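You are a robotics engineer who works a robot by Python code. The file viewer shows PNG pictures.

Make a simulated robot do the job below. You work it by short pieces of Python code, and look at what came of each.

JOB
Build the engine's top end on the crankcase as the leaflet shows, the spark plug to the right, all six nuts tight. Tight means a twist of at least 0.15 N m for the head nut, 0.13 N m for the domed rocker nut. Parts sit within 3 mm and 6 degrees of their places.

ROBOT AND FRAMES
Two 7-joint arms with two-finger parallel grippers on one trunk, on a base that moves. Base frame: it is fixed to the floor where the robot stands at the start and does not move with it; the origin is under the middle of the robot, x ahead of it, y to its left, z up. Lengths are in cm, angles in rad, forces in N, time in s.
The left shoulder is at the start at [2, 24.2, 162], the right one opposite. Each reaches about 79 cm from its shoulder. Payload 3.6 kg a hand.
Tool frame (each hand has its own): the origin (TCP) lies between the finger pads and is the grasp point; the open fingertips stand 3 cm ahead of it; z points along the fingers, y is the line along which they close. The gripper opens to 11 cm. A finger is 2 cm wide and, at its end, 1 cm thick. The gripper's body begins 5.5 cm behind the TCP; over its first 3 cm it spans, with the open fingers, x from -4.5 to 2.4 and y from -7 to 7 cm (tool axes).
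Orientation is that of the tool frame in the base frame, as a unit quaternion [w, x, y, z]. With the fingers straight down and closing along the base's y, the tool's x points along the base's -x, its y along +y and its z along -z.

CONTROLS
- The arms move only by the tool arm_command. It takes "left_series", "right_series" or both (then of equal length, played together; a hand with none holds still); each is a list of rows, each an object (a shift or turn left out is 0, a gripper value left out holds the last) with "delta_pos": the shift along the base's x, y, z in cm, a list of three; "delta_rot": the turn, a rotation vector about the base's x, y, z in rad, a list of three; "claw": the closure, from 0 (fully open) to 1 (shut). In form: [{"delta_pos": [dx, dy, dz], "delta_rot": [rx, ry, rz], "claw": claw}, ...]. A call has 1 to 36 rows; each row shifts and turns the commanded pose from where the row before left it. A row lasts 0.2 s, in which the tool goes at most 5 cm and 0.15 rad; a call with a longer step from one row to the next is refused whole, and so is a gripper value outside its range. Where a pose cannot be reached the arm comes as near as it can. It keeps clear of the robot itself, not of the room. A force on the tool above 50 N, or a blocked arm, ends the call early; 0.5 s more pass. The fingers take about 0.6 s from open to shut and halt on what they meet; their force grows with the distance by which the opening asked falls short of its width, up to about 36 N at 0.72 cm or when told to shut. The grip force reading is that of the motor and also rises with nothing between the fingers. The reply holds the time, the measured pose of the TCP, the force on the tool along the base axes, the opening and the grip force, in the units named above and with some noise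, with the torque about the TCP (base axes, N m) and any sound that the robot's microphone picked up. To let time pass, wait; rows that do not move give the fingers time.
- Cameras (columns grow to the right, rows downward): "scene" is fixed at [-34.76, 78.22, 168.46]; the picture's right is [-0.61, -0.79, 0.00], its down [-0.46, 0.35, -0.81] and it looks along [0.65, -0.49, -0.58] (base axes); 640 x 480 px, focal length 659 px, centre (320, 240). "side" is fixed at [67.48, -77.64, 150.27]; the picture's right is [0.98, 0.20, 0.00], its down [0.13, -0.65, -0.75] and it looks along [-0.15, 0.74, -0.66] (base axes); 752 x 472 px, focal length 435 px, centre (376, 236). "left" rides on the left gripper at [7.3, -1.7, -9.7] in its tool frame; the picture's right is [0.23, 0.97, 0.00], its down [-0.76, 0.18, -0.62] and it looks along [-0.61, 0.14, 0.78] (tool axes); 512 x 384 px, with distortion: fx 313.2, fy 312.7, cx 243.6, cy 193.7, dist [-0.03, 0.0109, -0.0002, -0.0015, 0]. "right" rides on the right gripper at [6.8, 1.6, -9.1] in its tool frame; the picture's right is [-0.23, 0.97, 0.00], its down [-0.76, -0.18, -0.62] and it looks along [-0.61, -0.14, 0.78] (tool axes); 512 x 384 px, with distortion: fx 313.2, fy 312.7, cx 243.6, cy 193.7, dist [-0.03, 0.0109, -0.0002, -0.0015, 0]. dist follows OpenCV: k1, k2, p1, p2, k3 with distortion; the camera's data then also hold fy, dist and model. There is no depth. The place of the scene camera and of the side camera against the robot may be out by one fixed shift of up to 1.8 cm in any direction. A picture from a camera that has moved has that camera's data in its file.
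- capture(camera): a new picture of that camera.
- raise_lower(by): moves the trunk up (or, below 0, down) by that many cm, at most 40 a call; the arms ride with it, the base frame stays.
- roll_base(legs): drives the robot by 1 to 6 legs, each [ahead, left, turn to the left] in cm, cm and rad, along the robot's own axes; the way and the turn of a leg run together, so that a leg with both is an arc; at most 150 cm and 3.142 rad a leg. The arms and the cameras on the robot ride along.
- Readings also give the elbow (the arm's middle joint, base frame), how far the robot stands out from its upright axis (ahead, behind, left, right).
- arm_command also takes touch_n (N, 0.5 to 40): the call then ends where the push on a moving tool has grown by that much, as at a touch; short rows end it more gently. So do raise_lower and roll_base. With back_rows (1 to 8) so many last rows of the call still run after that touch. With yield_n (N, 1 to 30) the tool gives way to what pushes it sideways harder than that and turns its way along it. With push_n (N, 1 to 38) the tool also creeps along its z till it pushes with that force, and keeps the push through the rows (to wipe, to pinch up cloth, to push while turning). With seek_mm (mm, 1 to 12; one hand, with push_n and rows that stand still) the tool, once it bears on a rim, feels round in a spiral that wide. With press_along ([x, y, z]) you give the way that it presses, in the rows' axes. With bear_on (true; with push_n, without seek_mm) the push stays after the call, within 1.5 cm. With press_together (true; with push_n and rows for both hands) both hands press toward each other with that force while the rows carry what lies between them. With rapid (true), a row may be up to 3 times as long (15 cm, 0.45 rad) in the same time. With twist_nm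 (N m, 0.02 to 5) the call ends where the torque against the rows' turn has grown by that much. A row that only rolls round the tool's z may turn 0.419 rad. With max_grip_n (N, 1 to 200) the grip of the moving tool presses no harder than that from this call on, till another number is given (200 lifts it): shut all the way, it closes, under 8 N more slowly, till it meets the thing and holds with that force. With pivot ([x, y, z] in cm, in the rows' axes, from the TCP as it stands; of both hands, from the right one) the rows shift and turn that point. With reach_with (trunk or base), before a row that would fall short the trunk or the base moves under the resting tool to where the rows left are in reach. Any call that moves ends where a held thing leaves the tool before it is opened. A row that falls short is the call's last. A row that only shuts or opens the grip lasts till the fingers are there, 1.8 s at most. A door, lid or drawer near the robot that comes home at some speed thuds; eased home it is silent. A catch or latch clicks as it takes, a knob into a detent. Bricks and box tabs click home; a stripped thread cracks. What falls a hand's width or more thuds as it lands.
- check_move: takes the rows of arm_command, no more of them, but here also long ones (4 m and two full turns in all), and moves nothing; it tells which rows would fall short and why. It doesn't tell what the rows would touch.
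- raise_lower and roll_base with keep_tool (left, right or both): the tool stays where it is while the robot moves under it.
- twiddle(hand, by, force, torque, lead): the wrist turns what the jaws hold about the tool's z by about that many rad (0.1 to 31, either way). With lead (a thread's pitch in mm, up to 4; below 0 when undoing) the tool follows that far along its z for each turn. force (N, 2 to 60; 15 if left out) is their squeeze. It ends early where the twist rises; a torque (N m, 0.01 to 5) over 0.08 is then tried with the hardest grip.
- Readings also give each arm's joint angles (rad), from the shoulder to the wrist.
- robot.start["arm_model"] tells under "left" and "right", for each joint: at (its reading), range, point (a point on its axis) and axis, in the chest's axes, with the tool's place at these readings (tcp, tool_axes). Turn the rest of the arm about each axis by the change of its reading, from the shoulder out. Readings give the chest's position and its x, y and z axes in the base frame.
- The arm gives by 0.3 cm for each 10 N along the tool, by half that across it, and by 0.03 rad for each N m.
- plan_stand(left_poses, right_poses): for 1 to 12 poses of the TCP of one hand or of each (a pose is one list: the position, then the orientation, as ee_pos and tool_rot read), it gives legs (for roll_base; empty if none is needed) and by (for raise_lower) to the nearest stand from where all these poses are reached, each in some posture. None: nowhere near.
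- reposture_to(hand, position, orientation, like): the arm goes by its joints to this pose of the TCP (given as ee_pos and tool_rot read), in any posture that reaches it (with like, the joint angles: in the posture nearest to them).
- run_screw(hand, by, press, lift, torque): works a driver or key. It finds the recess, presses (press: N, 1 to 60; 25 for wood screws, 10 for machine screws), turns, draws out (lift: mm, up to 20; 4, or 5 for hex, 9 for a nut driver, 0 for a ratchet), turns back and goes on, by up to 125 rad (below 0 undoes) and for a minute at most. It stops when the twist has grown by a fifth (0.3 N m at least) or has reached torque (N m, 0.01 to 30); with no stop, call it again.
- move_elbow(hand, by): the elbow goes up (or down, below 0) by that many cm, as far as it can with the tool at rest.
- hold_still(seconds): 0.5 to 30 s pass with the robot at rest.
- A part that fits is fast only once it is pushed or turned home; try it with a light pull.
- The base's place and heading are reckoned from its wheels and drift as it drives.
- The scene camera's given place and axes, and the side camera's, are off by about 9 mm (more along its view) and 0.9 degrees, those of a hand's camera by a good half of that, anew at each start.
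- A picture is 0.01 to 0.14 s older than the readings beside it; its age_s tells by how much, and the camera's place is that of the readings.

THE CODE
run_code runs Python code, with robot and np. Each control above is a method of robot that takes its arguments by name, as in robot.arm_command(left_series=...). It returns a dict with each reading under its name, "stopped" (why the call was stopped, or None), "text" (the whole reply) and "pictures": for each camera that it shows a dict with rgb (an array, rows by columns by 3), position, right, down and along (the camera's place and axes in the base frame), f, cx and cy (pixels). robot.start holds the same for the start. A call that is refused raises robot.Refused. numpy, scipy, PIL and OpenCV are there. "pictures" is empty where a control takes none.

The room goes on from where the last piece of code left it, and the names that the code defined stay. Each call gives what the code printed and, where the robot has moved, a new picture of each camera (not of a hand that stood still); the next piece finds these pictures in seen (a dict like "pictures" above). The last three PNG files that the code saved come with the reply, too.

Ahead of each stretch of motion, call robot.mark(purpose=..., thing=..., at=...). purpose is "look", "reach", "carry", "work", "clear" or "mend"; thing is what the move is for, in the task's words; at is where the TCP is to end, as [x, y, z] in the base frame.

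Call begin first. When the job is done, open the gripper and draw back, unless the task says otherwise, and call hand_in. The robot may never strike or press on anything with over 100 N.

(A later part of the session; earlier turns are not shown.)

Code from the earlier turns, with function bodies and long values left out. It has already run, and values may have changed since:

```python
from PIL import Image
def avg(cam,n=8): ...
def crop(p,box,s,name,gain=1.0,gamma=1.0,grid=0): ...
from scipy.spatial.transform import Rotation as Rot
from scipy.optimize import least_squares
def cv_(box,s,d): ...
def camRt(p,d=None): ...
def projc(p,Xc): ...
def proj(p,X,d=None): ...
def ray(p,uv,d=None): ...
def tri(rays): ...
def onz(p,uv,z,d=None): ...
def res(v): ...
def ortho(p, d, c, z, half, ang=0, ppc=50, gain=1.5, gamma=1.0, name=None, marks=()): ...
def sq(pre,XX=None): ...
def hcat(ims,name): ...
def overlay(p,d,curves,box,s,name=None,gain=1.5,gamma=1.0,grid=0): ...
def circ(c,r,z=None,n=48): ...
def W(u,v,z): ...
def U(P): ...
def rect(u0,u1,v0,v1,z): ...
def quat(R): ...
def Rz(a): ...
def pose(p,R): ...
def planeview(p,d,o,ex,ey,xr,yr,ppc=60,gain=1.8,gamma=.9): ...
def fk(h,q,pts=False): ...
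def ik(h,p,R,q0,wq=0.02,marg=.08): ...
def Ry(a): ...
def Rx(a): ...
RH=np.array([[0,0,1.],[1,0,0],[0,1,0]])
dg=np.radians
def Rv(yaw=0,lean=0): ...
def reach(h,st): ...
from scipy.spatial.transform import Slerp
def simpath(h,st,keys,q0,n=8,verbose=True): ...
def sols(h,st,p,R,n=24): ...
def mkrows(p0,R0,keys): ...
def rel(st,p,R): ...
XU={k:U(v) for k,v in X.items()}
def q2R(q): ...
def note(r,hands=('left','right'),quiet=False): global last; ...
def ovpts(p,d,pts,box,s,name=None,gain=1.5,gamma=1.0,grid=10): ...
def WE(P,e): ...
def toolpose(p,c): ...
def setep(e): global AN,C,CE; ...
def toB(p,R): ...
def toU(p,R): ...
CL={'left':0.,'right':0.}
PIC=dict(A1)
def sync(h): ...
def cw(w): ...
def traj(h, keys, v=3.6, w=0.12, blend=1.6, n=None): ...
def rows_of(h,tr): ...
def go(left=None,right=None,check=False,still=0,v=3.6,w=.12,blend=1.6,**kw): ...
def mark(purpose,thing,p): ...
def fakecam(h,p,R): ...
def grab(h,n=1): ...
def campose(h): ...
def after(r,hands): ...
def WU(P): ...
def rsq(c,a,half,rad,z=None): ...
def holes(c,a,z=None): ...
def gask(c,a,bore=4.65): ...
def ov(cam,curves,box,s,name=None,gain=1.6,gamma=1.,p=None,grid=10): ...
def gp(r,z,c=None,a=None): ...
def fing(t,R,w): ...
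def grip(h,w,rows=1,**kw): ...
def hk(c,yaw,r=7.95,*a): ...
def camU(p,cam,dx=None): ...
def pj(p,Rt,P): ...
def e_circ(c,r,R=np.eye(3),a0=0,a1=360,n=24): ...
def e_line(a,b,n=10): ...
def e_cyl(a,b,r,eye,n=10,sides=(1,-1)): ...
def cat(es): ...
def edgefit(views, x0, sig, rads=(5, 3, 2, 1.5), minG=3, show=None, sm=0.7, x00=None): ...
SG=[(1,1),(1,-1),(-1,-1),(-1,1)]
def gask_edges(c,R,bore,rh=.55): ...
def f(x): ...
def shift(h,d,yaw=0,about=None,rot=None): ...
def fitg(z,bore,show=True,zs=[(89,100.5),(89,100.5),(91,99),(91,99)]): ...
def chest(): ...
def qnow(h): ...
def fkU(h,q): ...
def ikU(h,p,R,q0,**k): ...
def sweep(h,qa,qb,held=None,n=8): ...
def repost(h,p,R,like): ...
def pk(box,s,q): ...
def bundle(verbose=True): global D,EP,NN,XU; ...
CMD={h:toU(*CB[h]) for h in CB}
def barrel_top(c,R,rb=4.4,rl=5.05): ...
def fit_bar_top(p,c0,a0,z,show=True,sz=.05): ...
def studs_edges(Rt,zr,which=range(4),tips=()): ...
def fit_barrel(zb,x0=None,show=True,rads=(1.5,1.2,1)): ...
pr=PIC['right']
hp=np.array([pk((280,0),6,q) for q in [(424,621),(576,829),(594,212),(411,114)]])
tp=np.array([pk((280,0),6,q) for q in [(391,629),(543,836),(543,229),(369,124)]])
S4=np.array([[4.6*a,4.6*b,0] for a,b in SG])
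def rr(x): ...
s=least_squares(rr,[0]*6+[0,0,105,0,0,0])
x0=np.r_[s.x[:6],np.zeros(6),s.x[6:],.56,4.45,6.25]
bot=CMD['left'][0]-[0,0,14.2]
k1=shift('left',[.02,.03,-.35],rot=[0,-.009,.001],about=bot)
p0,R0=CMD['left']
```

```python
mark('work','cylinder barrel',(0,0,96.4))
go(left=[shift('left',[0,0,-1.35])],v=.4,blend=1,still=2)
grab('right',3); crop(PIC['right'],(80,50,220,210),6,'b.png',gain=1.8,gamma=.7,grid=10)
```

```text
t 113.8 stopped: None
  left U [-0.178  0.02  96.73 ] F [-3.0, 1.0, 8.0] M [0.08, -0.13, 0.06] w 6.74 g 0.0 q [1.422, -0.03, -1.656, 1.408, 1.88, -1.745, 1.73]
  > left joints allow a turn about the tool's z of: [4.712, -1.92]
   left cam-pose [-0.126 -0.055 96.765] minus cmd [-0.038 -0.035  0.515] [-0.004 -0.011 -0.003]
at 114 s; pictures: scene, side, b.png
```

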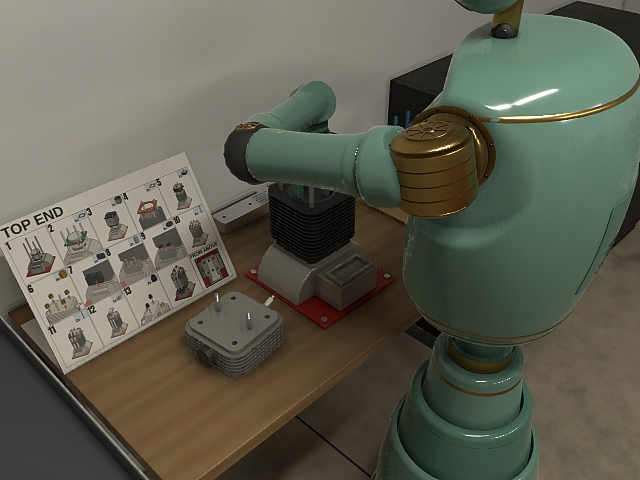

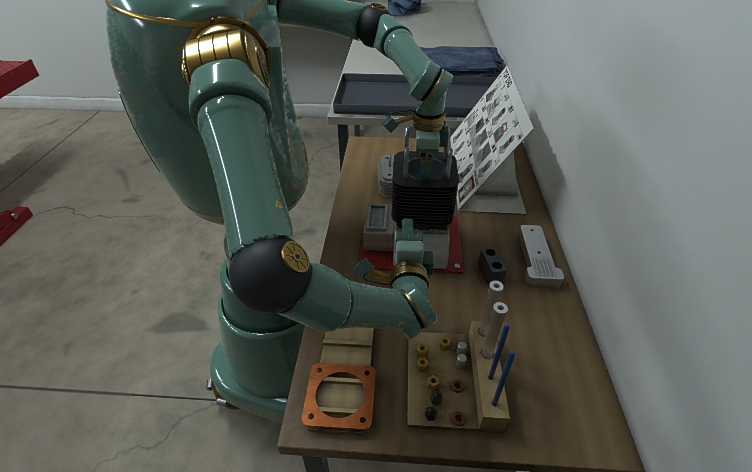

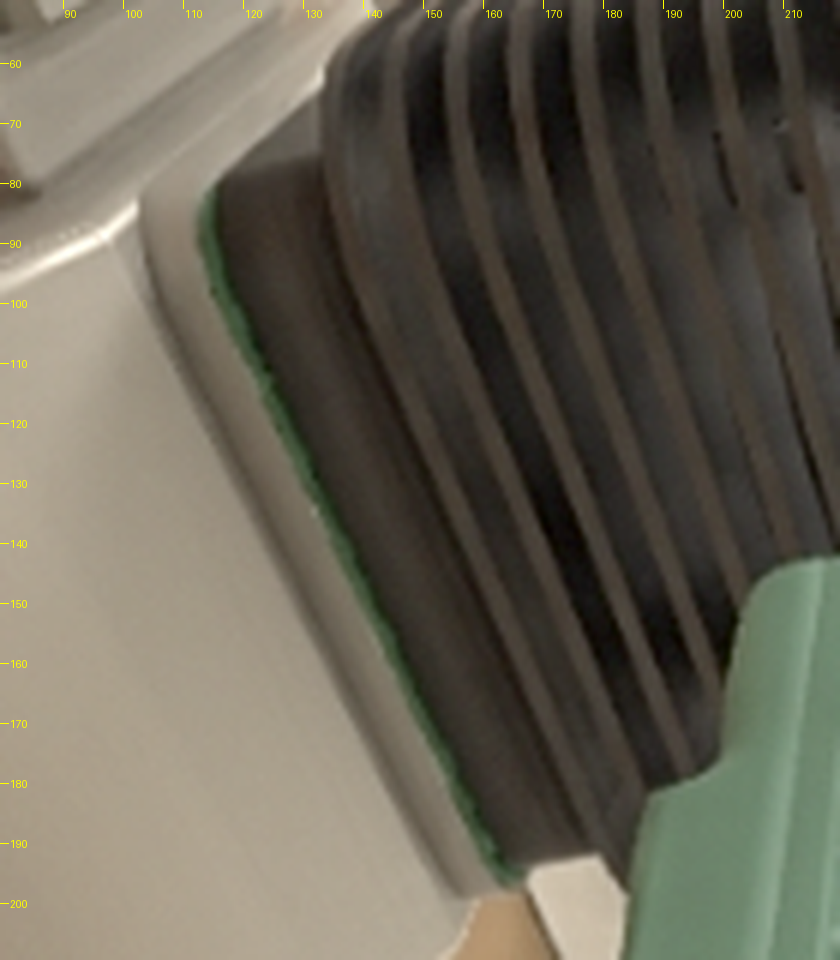

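```python
mark('clear','cylinder barrel',(-4.5,1.5,116))
go(left=[shift('left',[0,0,.5])+(4.6,)],v=.5,blend=.6)
oc,oa,_=sq('o',XU); RO=Rz(oa)@RH
p0,R0=CMD['left']
kl=[((p0[0],p0[1],110),R0,4.6),((-4.5,1.5,116),Rv(dg(-10)),10)]
kr=[((-19,-35,88),Rz(dg(42))@RH),(gp(14,80,oc,oa),RO),(gp(12.3,77.1,oc,oa),RO,1.6,2),(gp(10.3,76.6,oc,oa),RO,1.6,1.5)]
r=go(left=kl,right=kr,check=True)
if 'every row' in r['text']:
    mark('reach','orange head gasket',gp(8.2,76.5,oc,oa)); go(left=kl,right=kr)
    grab('right',4); t,R=campose('right')
    hcat([crop(PIC['right'],(150,0,300,200),4.8,None,gain=1.8,grid=10),ov('right',gask(oc,oa,4.5)+fing(t,R,1.8)+[np.array([[-20.1,-52,z],[-20.1,-38,z]]) for z in (74.2,74.8)],(150,0,300,200),4.8)],'a.png')
```

```text
t 115.1 stopped: None
  left U [-0.205  0.124 96.75 ] F [1.1, 0.8, 0.1] M [-0.01, 0.02, 0.02] w 4.64 g 0.1 q [1.428, -0.033, -1.658, 1.401, 1.897, -1.756, 1.731]
  > left joints allow a turn about the tool's z of: [4.887, -1.92]
   left cam-pose [-0.288 -0.128 96.787] minus cmd [-0.2   -0.108  0.037] [ 0.001 -0.001 -0.004]
18 rows: every row is in reach
t 119.6 stopped: None
  left U [ -4.658   1.624 115.97 ] F [-0.7, 0.8, -0.8] M [0.0, 0.02, 0.01] w 10.03 g 0.1 q [1.82, 0.08, -1.494, 1.682, 2.412, -2.007, 1.84]
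  right U [-25.301 -45.869  76.58 ] F [0.6, -0.5, 0.2] M [-0.01, -0.02, -0.02] w 1.59 g 0.0 q [-0.581, 0.653, -0.819, 0.949, 0.557, 2.054, 0.78]
  > left joints allow a turn about the tool's z of: [5.411, -1.92]
  > right joints allow a turn about the tool's z of: [2.793, -4.538]
   left cam-pose [ -4.557   1.789 115.972] minus cmd [-0.057  0.289 -0.028] [-0.003 -0.003  0.002]
   right cam-pose [-25.342 -45.927  76.373] minus cmd [-0.11  -0.166 -0.227] [-0.003  0.001 -0.001]
at 120 s; pictures: scene, right, left, side, a.png
```

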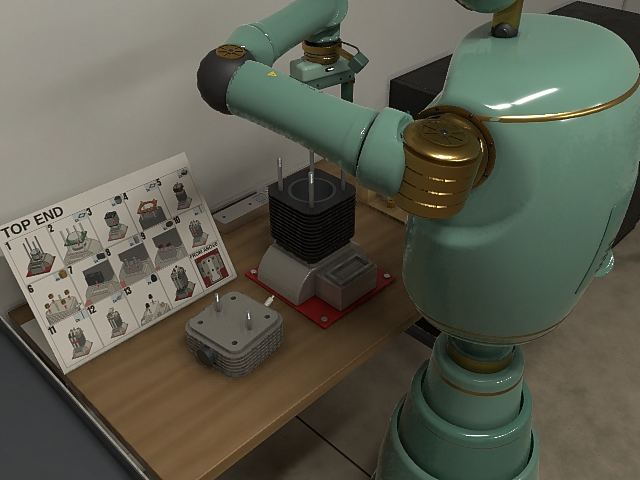

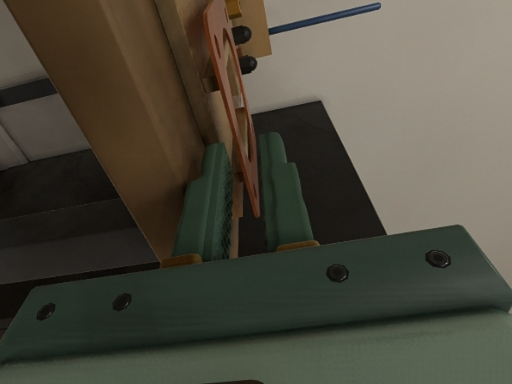

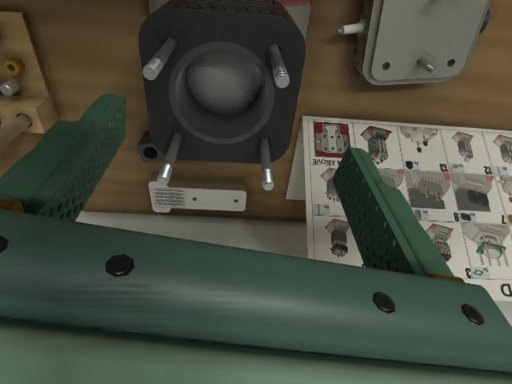

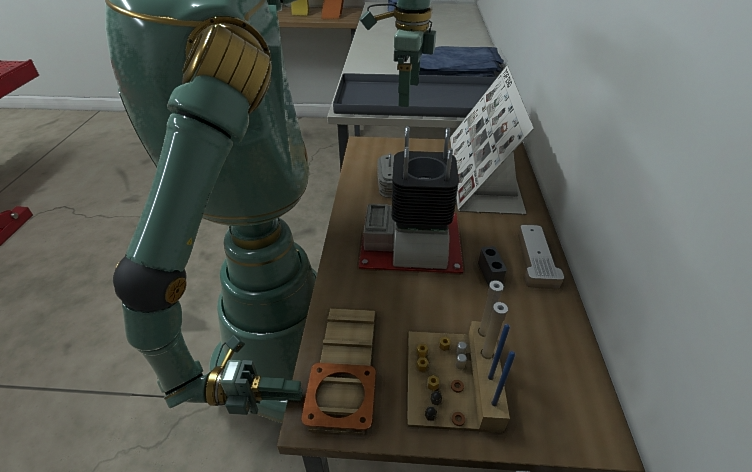

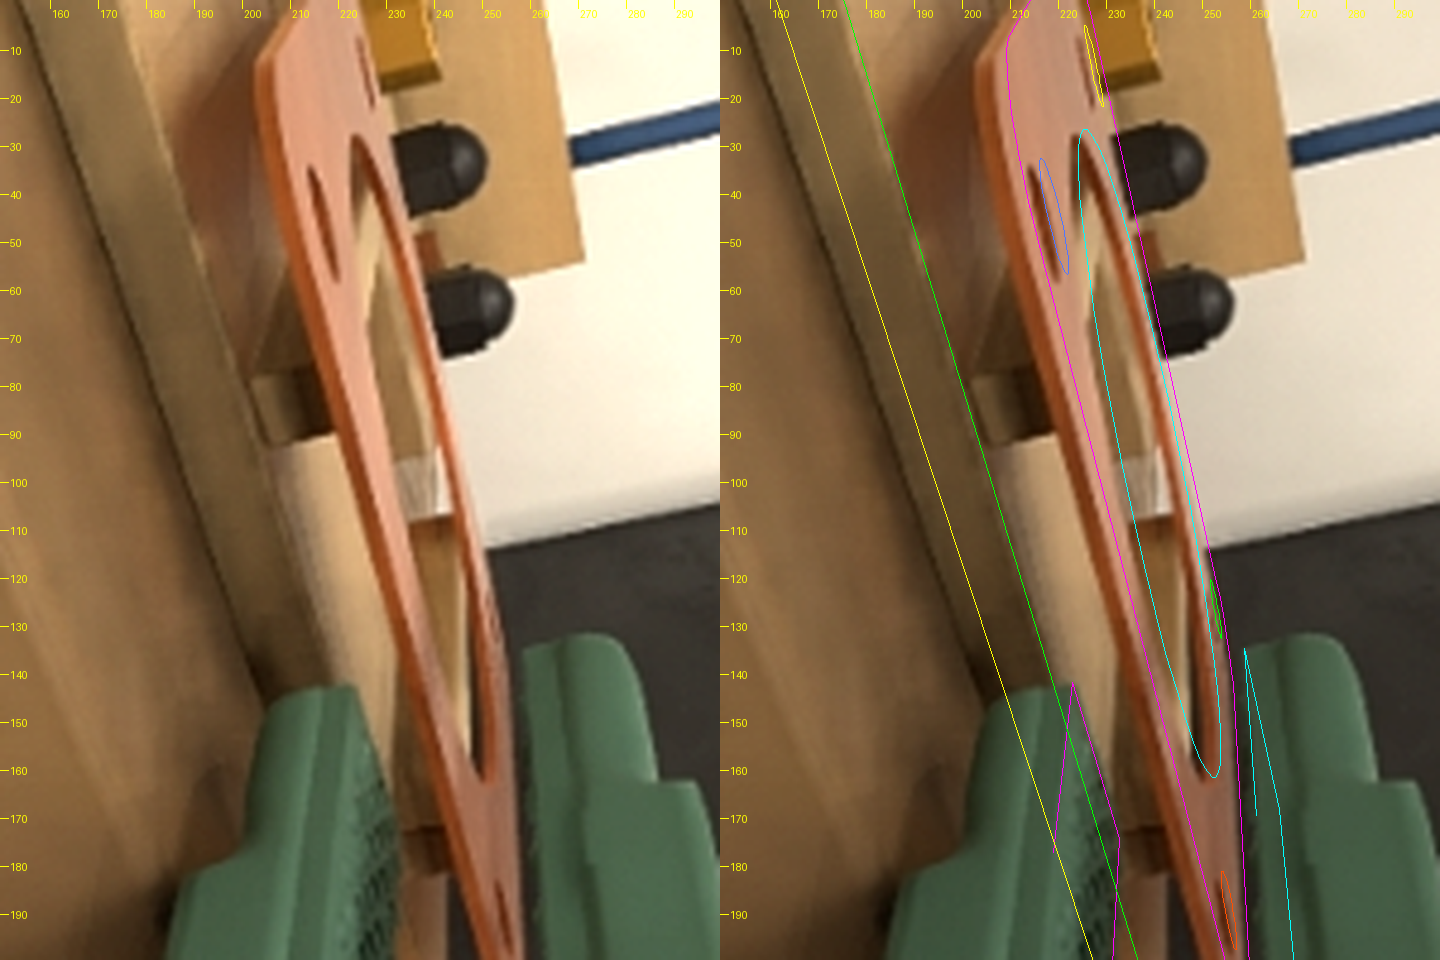

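```python
go(right=[(gp(8.15,76.68,oc,oa),RO,1.6,1.0)]);
grip('right',0)
grab('side',4); t,R=campose('right')
ov('side',gask(np.r_[oc[:2],76.65],oa,4.5),(280,350,390,440),7,'a.png')
def simU(h,keys,q0=None,n=5):
    q=qnow(h) if q0 is None else np.array(q0); p0,R0=CMD[h]
    for k in keys:
        p1,R1=np.array(k[0],float),k[1]; sl=Slerp([0,1],Rot.from_matrix([R0,R1]))
        for s in np.linspace(0,1,n+1)[1:]: q,e=ikU(h,p0+(p1-p0)*s,sl(s).as_matrix(),q,wq=.05)
        P=fkU(h,q)[2]; print(np.round(p1,1),'e %.2f'%e,np.round(q,2),'el',np.round(P[3]),'wr',np.round(P[5])); p0,R0=p1,R1
    return q
rO=8.25
keys=[hk((oc[0]+.5,oc[1]+1,85),dg(3),rO),hk((-3,-25,89),dg(68),rO),hk((0,-17,96),dg(90),rO),hk((0,-14.5,105.6),dg(90),rO),hk((0,-2,105.6),dg(90),rO),hk((-.08,.12,104.9),dg(90),rO)]
simU('right',keys); go(right=keys+[hk((0,0,97.5),dg(90),rO)],check=True);
```

```text
t 120.7 stopped: None
  right U [-23.175 -45.653  76.57 ] F [-0.1, -0.7, -1.6] M [-0.01, -0.02, 0.02] w 1.59 g 0.2 q [-0.564, 0.686, -0.815, 0.998, 0.607, 1.997, 0.791]
  > right joints allow a turn about the tool's z of: [2.793, -4.538]
   right cam-pose [-22.981 -45.917  76.772] minus cmd [ 0.101 -0.159  0.092] [-0.004  0.    -0.001]
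t 121.2 stopped: None
  right U [-23.075 -45.888  76.63 ] F [0.3, 0.2, -0.3] M [-0.04, 0.08, 0.0] w 0.08 g 36.1 q [-0.562, 0.686, -0.817, 0.997, 0.609, 1.993, 0.792]
  > right joints allow a turn about the tool's z of: [2.793, -4.538]
   right cam-pose [-23.008 -45.891  76.612] minus cmd [ 0.075 -0.133 -0.068] [-0.003  0.003 -0.002]
[-22.7 -45.2  85. ] e 0.00 [-0.82  0.95 -0.73  1.49  0.63  2.01  0.58] el [-38. -53. 113.] wr [-42. -46.  85.]
[ -6.1 -32.6  89. ] e 0.00 [-0.16  1.27 -0.89  1.45  0.02  1.44  1.44] el [-24. -54. 115.] wr [-13. -50.  89.]
[ -0.  -25.2  96. ] e 0.00 [ 0.26  1.25 -0.92  1.51 -0.41  1.41  1.96] el [-20. -52. 116.] wr [ -0. -44.  96.]
[ -0.  -22.8 105.6] e 0.00 [ 0.29  1.47 -0.85  1.84 -0.22  1.2   2.11] el [-20. -54. 122.] wr [ -0. -42. 106.]
[ -0.  -10.2 105.6] e 0.00 [ 0.49  1.19 -0.93  1.98 -0.32  0.74  2.46] el [-17. -51. 115.] wr [ -0. -29. 106.]
[ -0.1  -8.1 104.9] e 0.00 [ 0.52  1.13 -0.97  1.97 -0.35  0.68  2.49] el [-16. -50. 114.] wr [ -0. -27. 105.]
26 rows: every row is in reach
at 121 s; pictures: scene, right, side, a.png
```

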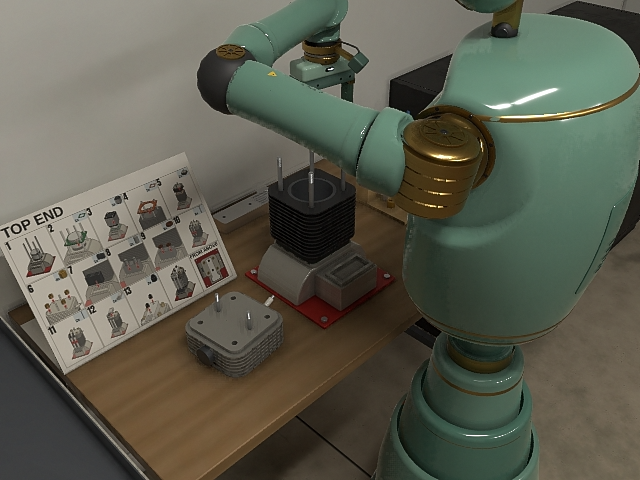

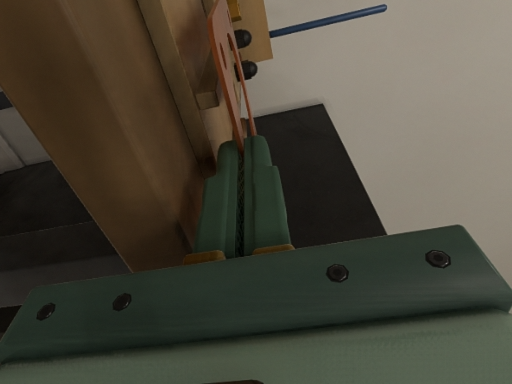

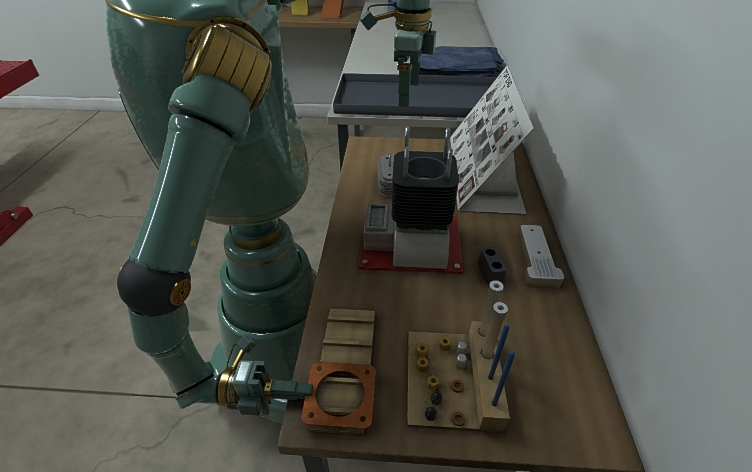

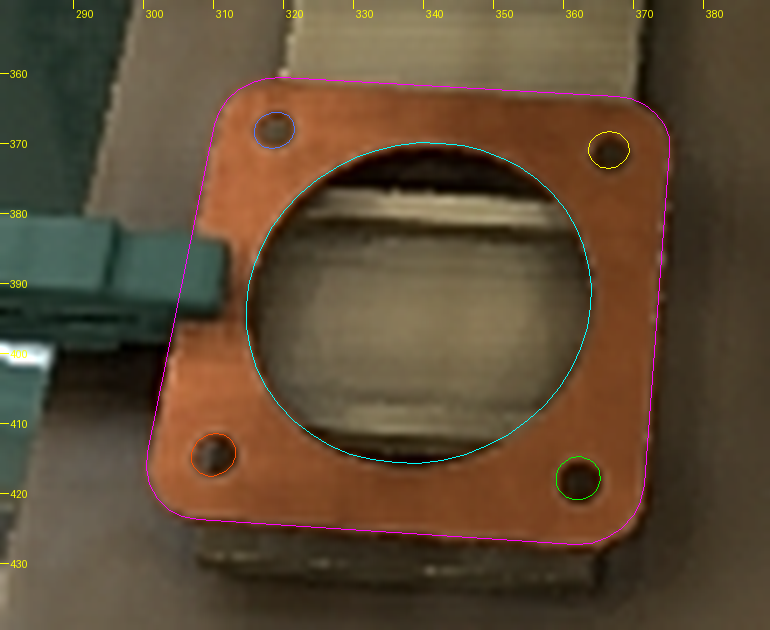

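```python
rO=8.13
keys=[hk((oc[0]+.5,oc[1]+1,85),dg(3),rO),hk((-3,-25,89),dg(68),rO),hk((0,-17,96),dg(90),rO),hk((0,-14.5,105.8),dg(90),rO),hk((0,-2,105.8),dg(90),rO),hk((.05,.1,104.9),dg(90),rO,None,1.5)]
mark('carry','orange head gasket',hk((0,0,97.7),dg(90),rO)[0])
pre=grab('left',4)
go(right=keys)
def fitg(z,bore,zs=[(97,101),(97,101),(97.5,100),(97.5,100)]):
    p=grab('left',5)
    def f(x):
        Rt=camU(p,'left',x[:6]); es=studs_edges(Rt,zs)
        es+=[e_circ([-4.6,-4.6,104],.46,a0=-70,a1=0,n=6),e_circ([-4.6,4.6,104],.46,a0=-40,a1=50,n=6)]
        es+=gask_edges(x[6:9],Rot.from_rotvec(x[9:12]).as_matrix(),x[12],x[13])
        return (Rt,)+cat(es)
    x,sd=edgefit([(p,f)],list(dxL)+[0,0,z,0,0,0,bore,.55],[.02]*3+[.001]*3+[.5,.5,.3,.02,.02,.03,.05,.03],rads=(4,2,1.5,1.2),show=[((110,20,320,220),6)]); print(x[:6],x[6:],'\n',sd[6:]); return x
def f(x):
    Rt=camU(pre,'left',x[:6]); es=studs_edges(Rt,(97.5,101.5))+[e_circ([4.6*a,4.6*b,103.9],.49,a0=-100,a1=100,n=10) for a,b in SG]+[e_circ(XU[k],.55,n=12) for k in ('hFL','hFR')]+[e_circ(XU['rk2'],.35,n=10)]
    return (Rt,)+cat(es)
dxL,sd=edgefit([(pre,f)],[0]*6,[.12]*3+[.003]*3,show=[((130,0,300,200),4)]); print(dxL); Image.open('a.png').save('b.png')
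x=fitg(104.9,4.5)
```

```text
t 127.4 stopped: None
  right U [  0.223  -8.252 104.83 ] F [1.1, -0.9, -0.7] M [-0.07, 0.0, 0.01] w 0.08 g 35.6 q [0.508, 1.129, -0.955, 1.963, -0.356, 0.686, 2.498]
  > right joints allow a turn about the tool's z of: [1.396, -6.109]
   right cam-pose [  0.301  -8.349 104.772] minus cmd [ 0.251 -0.319 -0.128] [-0.001 -0.002 -0.003]
fit: n 132 med|r| 0.11 px
[-0.068 -0.146  0.007 -0.001  0.002 -0.001]
fit: n 175 med|r| 0.17 px
[-0.064 -0.148  0.007 -0.001  0.002 -0.002] [  0.019  -0.196 104.885   0.009   0.007   0.002   4.525   0.549] 
 [0.015 0.009 0.03  0.003 0.003 0.002 0.007 0.005]
at 127 s; pictures: scene, right, side, b.png, a.png
```

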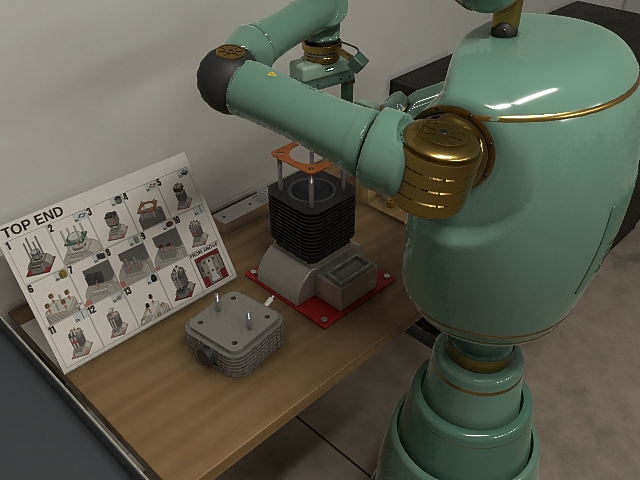

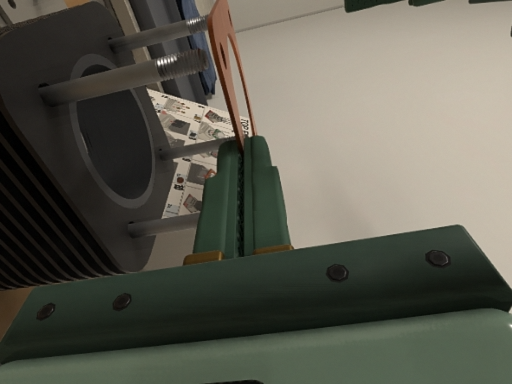

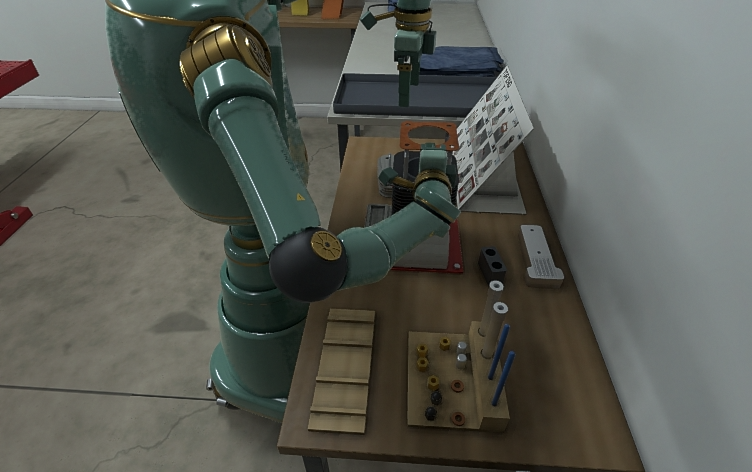

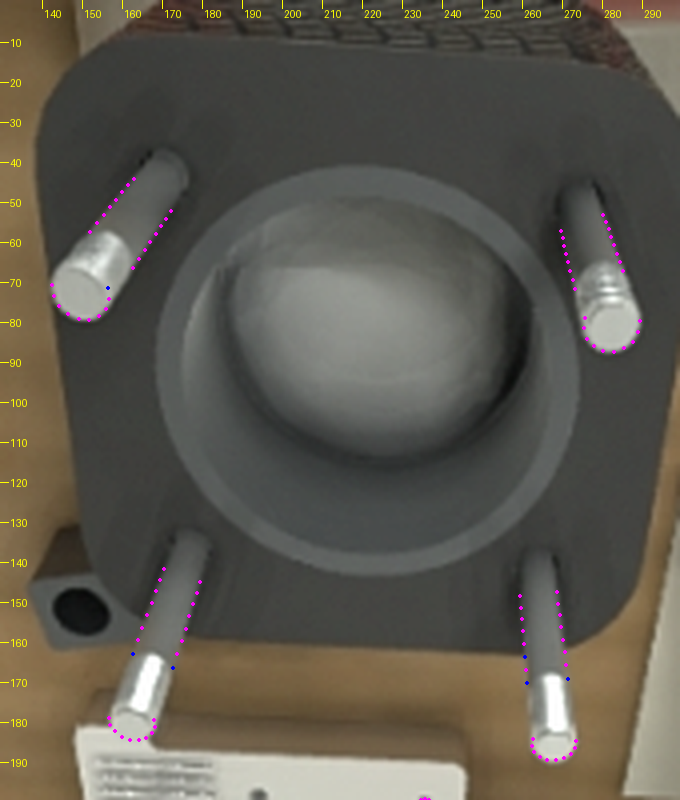

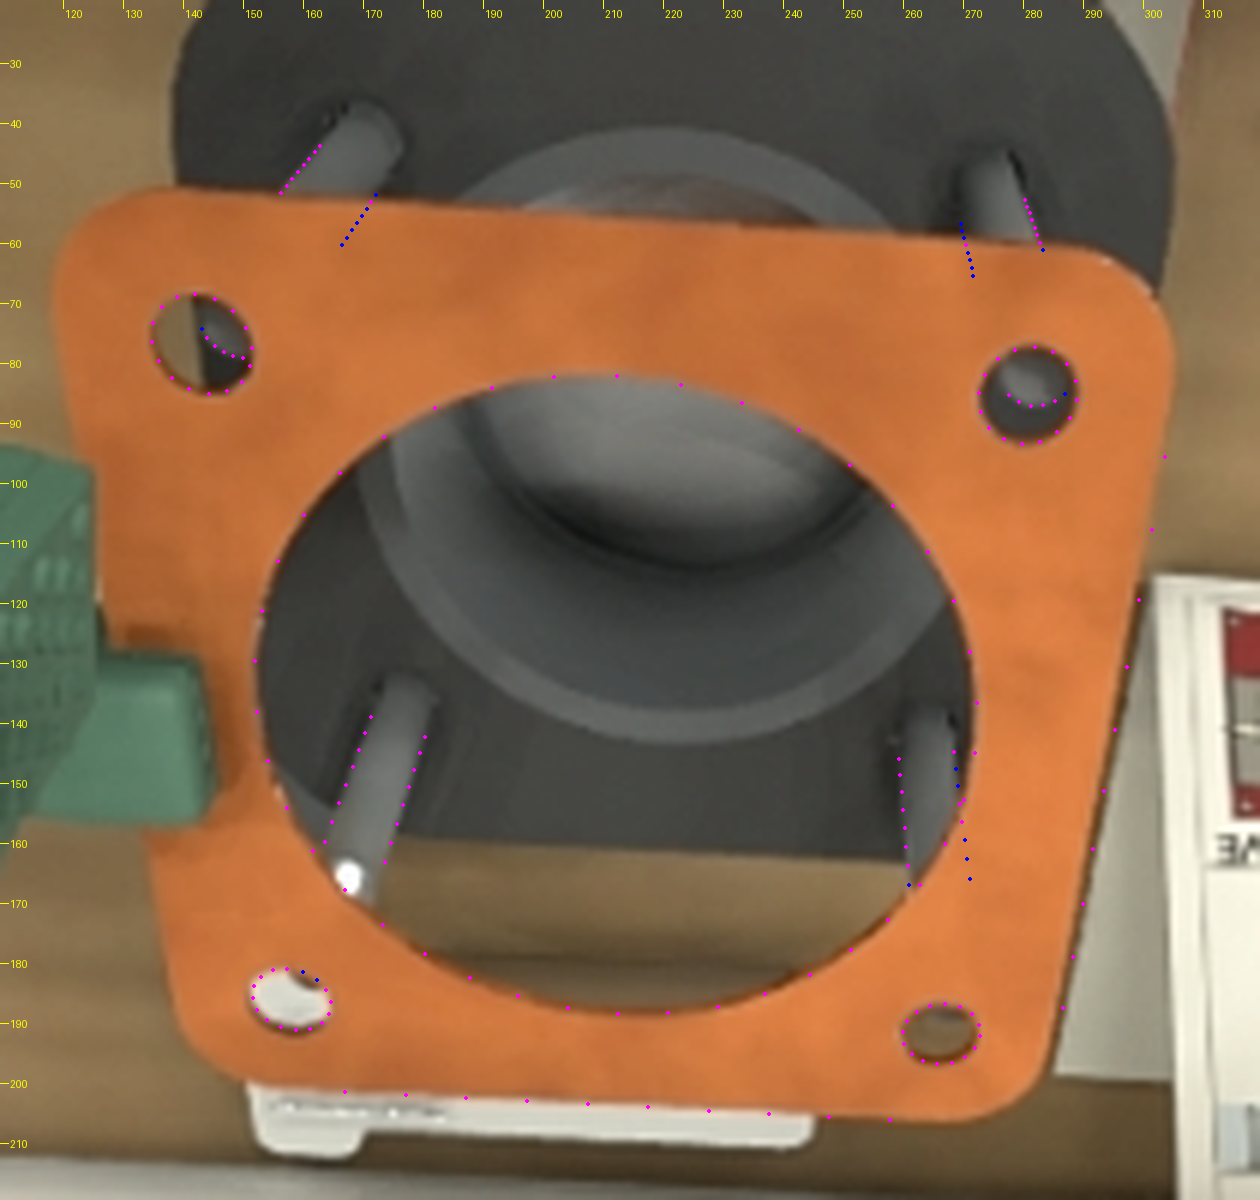

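```python
k1=shift('right',[-.02,.21,-.4])
go(right=[k1+(None,.25),(k1[0]-[0,0,1.3],k1[1],None,.3)],blend=.8,touch_n=3)
grab('left',3); crop(PIC['left'],(110,20,320,220),5,'a.png',gain=1.6)
```

```text
t 129.4 stopped: stopped in row 7 (right hand): the force on the tool changed by as much as was asked; the commanded pose now lies on the row's line, as far along as the tool got
  right U [  0.03   -7.954 103.43 ] F [0.8, 0.1, -1.2] M [-0.08, -0.04, 0.05] w 0.08 g 35.7 q [0.497, 1.1, -0.967, 1.929, -0.367, 0.7, 2.47]
  > right joints allow a turn about the tool's z of: [1.571, -5.934]
  > stopped in row 7 (right hand): the force on the tool changed by as much as was asked; the commanded pose now lies on the row's line, as far along as the tool got
   right cam-pose [  0.171  -7.944 103.354] minus cmd [ 0.141 -0.124  0.154] [-0.002 -0.002 -0.002]
at 129 s; pictures: scene, right, side, a.png
```

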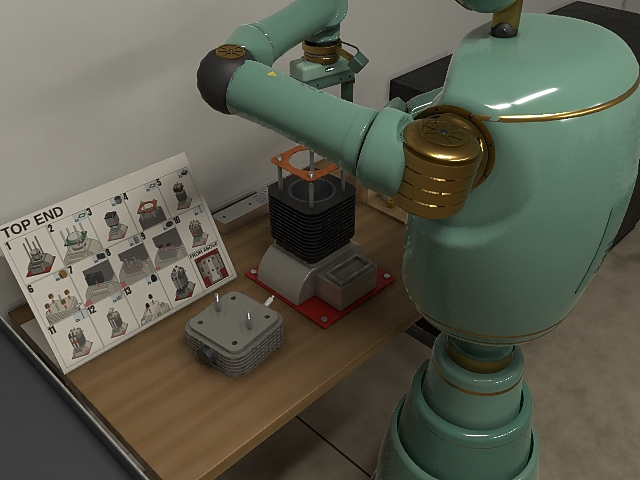

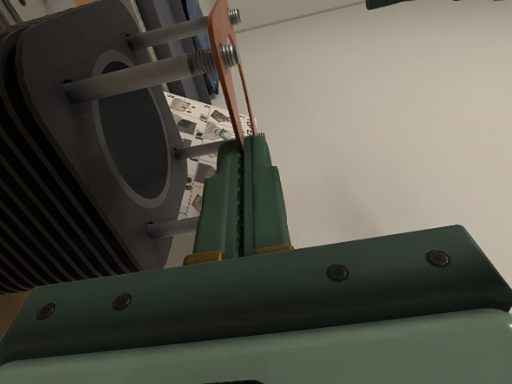

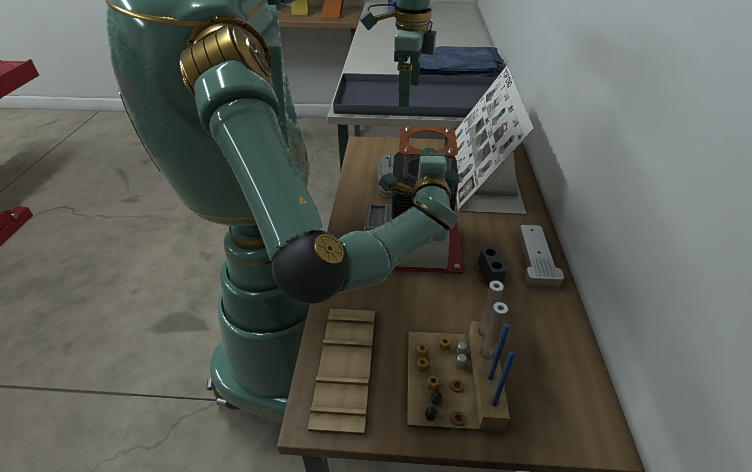

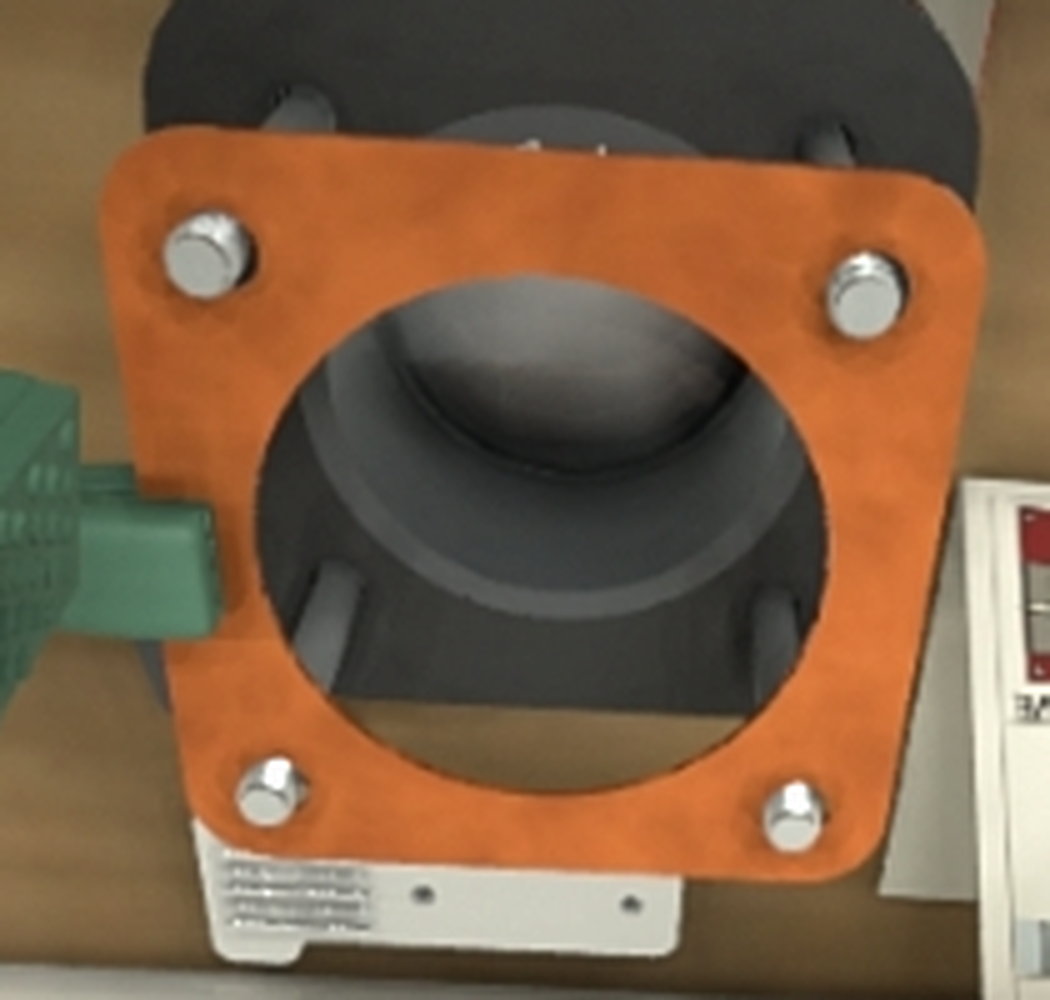

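```python
import re
def meas(h):
    return (U(last[h+'_ee_pos'])+campose(h)[0])/2
def go(left=None,right=None,check=False,still=0,v=3.6,w=.12,blend=1.6,**kw):
    ks={h:k for h,k in (('left',left),('right',right)) if k}
    n=max(len(traj(h,k,v,w,blend)) for h,k in ks.items())
    tr={h:traj(h,k,v,w,blend,n) for h,k in ks.items()}
    a={h+'_series':rows_of(h,t)+[dict(delta_pos=[0,0,0])]*still for h,t in tr.items()}
    if check:
        r=robot.check_move(**a); print(n,'rows:',r['text']); return r
    r=robot.arm_command(**a,**kw); old=dict(CMD)
    for h,t in tr.items(): CMD[h]=(t[-1][0],t[-1][1]); CL[h]=t[-1][2]
    after(r,list(ks))
    if r['stopped']:
        for h,t in tr.items():
            t=[old[h]+(0,)]+t; m=meas(h); best=None
            for a_,b_ in zip(t[:-1],t[1:]):
                e=b_[0]-a_[0]; s=np.clip((m-a_[0])@e/max(e@e,1e-9),0,1); q=a_[0]+s*e
                if best is None or np.linalg.norm(q-m)<best[0]: best=(np.linalg.norm(q-m),q,Slerp([0,1],Rot.from_matrix([a_[1],b_[1]]))(s).as_matrix())
            CMD[h]=best[1:]; print('  cmd reset to',best[1])
    return r
CMD['right']=(CMD['right'][0]+[0,0,.27],CMD['right'][1])
p0,R0=CMD['right']
go(right=[((p0[0],p0[1]-.04,97.9),R0,None,.8)],touch_n=7)
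grab('right',3); crop(PIC['right'],(140,0,340,200),5,'a.png',gain=1.8,gamma=.8)
```

```text
t 132.2 stopped: None
  right U [ 0.085 -7.84  97.7  ] F [2.8, -1.8, 0.6] M [-0.04, 0.05, 0.05] w 0.08 g 35.3 q [0.443, 0.998, -0.993, 1.761, -0.401, 0.805, 2.33]
  > right joints allow a turn about the tool's z of: [1.571, -5.76]
   right cam-pose [ 0.2   -7.953 97.825] minus cmd [ 0.17  -0.093 -0.075] [ 0.    -0.002 -0.   ]
at 132 s; pictures: scene, right, side, a.png
```

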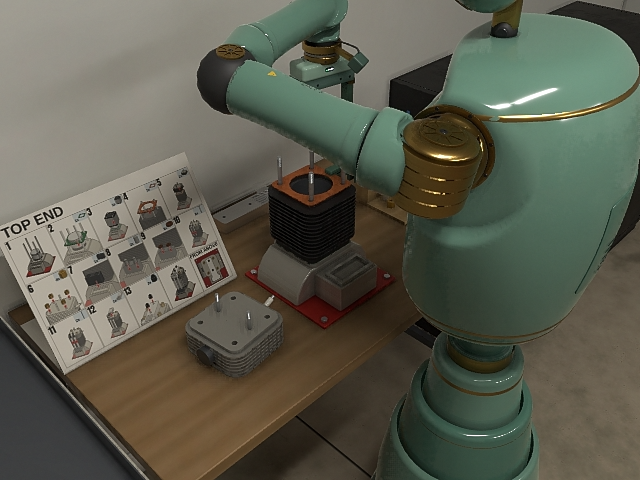

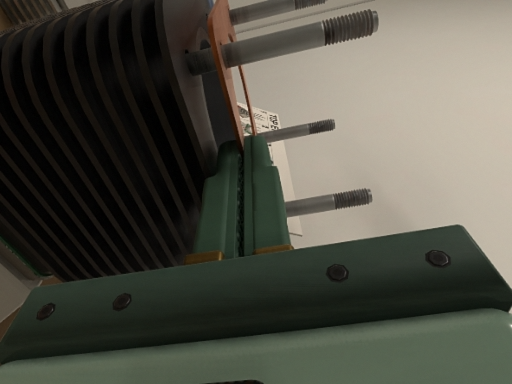

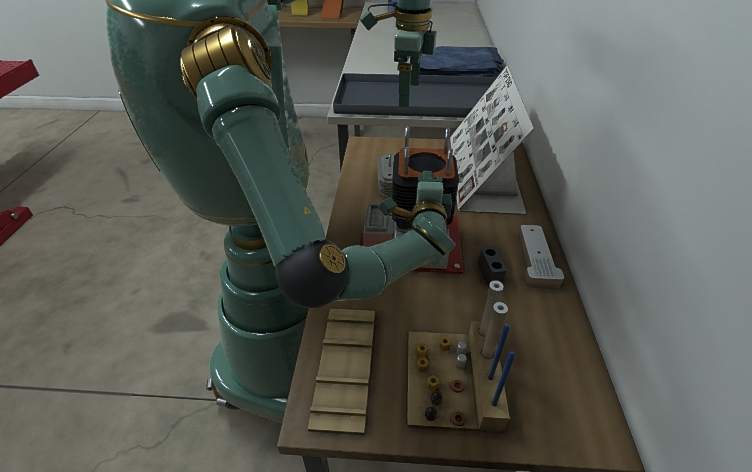

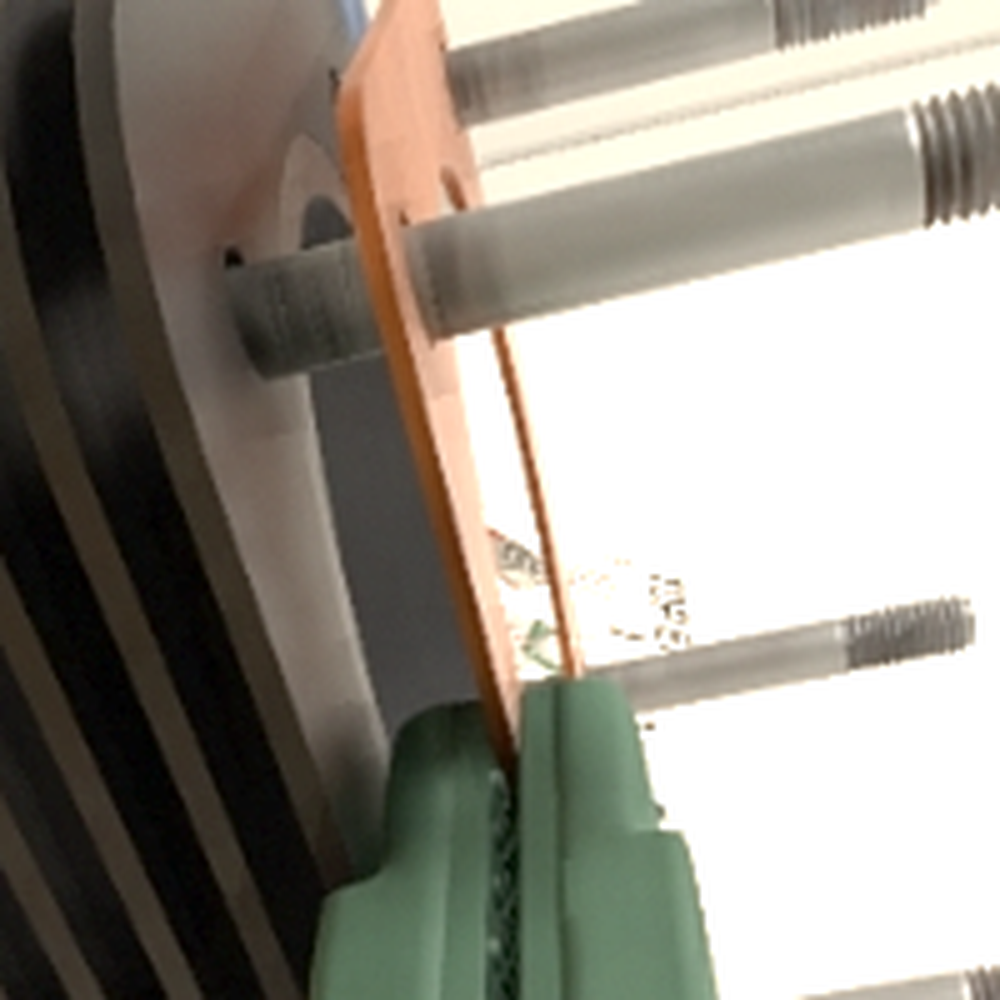

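```python
mark('clear','orange head gasket',(-4,-21,94))
go(right=[shift('right',[0,0,.15])+(.65,)],still=1)
p0,R0=CMD['right']
hc,ha,_=sq('h',XU); RHd=Rv(ha-np.pi/2)
kr=[(p0+[0,-3.2,0],R0,.65,1.2),(p0+[-1,-8,0],R0,1.2),((-4,-21.5,94.5),Rz(dg(92))@RH,1.6)]
kl=[((-5,20,110),Rv(dg(-60)),11),((hc[0],hc[1],89.5),RHd,11)]
r=go(left=kl,right=kr,check=True)
if 'every row' in r['text']:
    mark('reach','cylinder head',(hc[0],hc[1],83.6)); go(left=kl,right=kr)
    grab('left',4); grab('right',4)
    ov('left',[rsq(hc,ha,6.6,2.2)]+[circ(h,.57) for h in holes(hc,ha)]+[circ(hc+Rz(ha)@[s*4.2,0,z],.33) for s in (1,-1) for z in (0,4.3)],(0,0,512,280),2.8,'a.png',gain=1.3)
    crop(PIC['right'],(200,0,420,220),4,'b.png',gain=1.6,grid=10)
```

```text
t 133.8 stopped: None
  right U [ 0.063 -7.777 97.82 ] F [-0.5, 0.2, -0.9] M [0.0, -0.01, -0.04] w 0.69 g 0.1 q [0.447, 0.998, -0.995, 1.763, -0.401, 0.805, 2.332]
  > right joints allow a turn about the tool's z of: [1.571, -5.76]
   right cam-pose [ 0.171 -7.943 97.813] minus cmd [ 0.141 -0.083 -0.237] [ 0.001 -0.001  0.001]
15 rows: every row is in reach
t 137.3 stopped: None
  left U [-5.148 26.639 89.49 ] F [0.6, -0.2, 1.0] M [0.03, -0.02, 0.02] w 10.83 g 0.0 q [0.798, 0.618, -1.007, 1.744, 1.599, -2.037, -0.138]
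  right U [ -4.066 -21.457  94.33 ] F [-1.0, 0.0, 0.7] M [0.01, -0.02, -0.01] w 1.56 g 0.1 q [0.19, 1.234, -0.932, 1.639, -0.374, 1.258, 1.936]
  > left joints allow a turn about the tool's z of: [2.793, -3.142]
  > right joints allow a turn about the tool's z of: [1.222, -5.411]
   left cam-pose [-5.132 26.539 89.443] minus cmd [-0.107  0.101 -0.057] [-0.004  0.003 -0.001]
   right cam-pose [ -3.944 -21.615  94.238] minus cmd [ 0.056 -0.115 -0.262] [-0.005  0.001 -0.007]
at 137 s; pictures: scene, right, left, side, a.png, b.png
```

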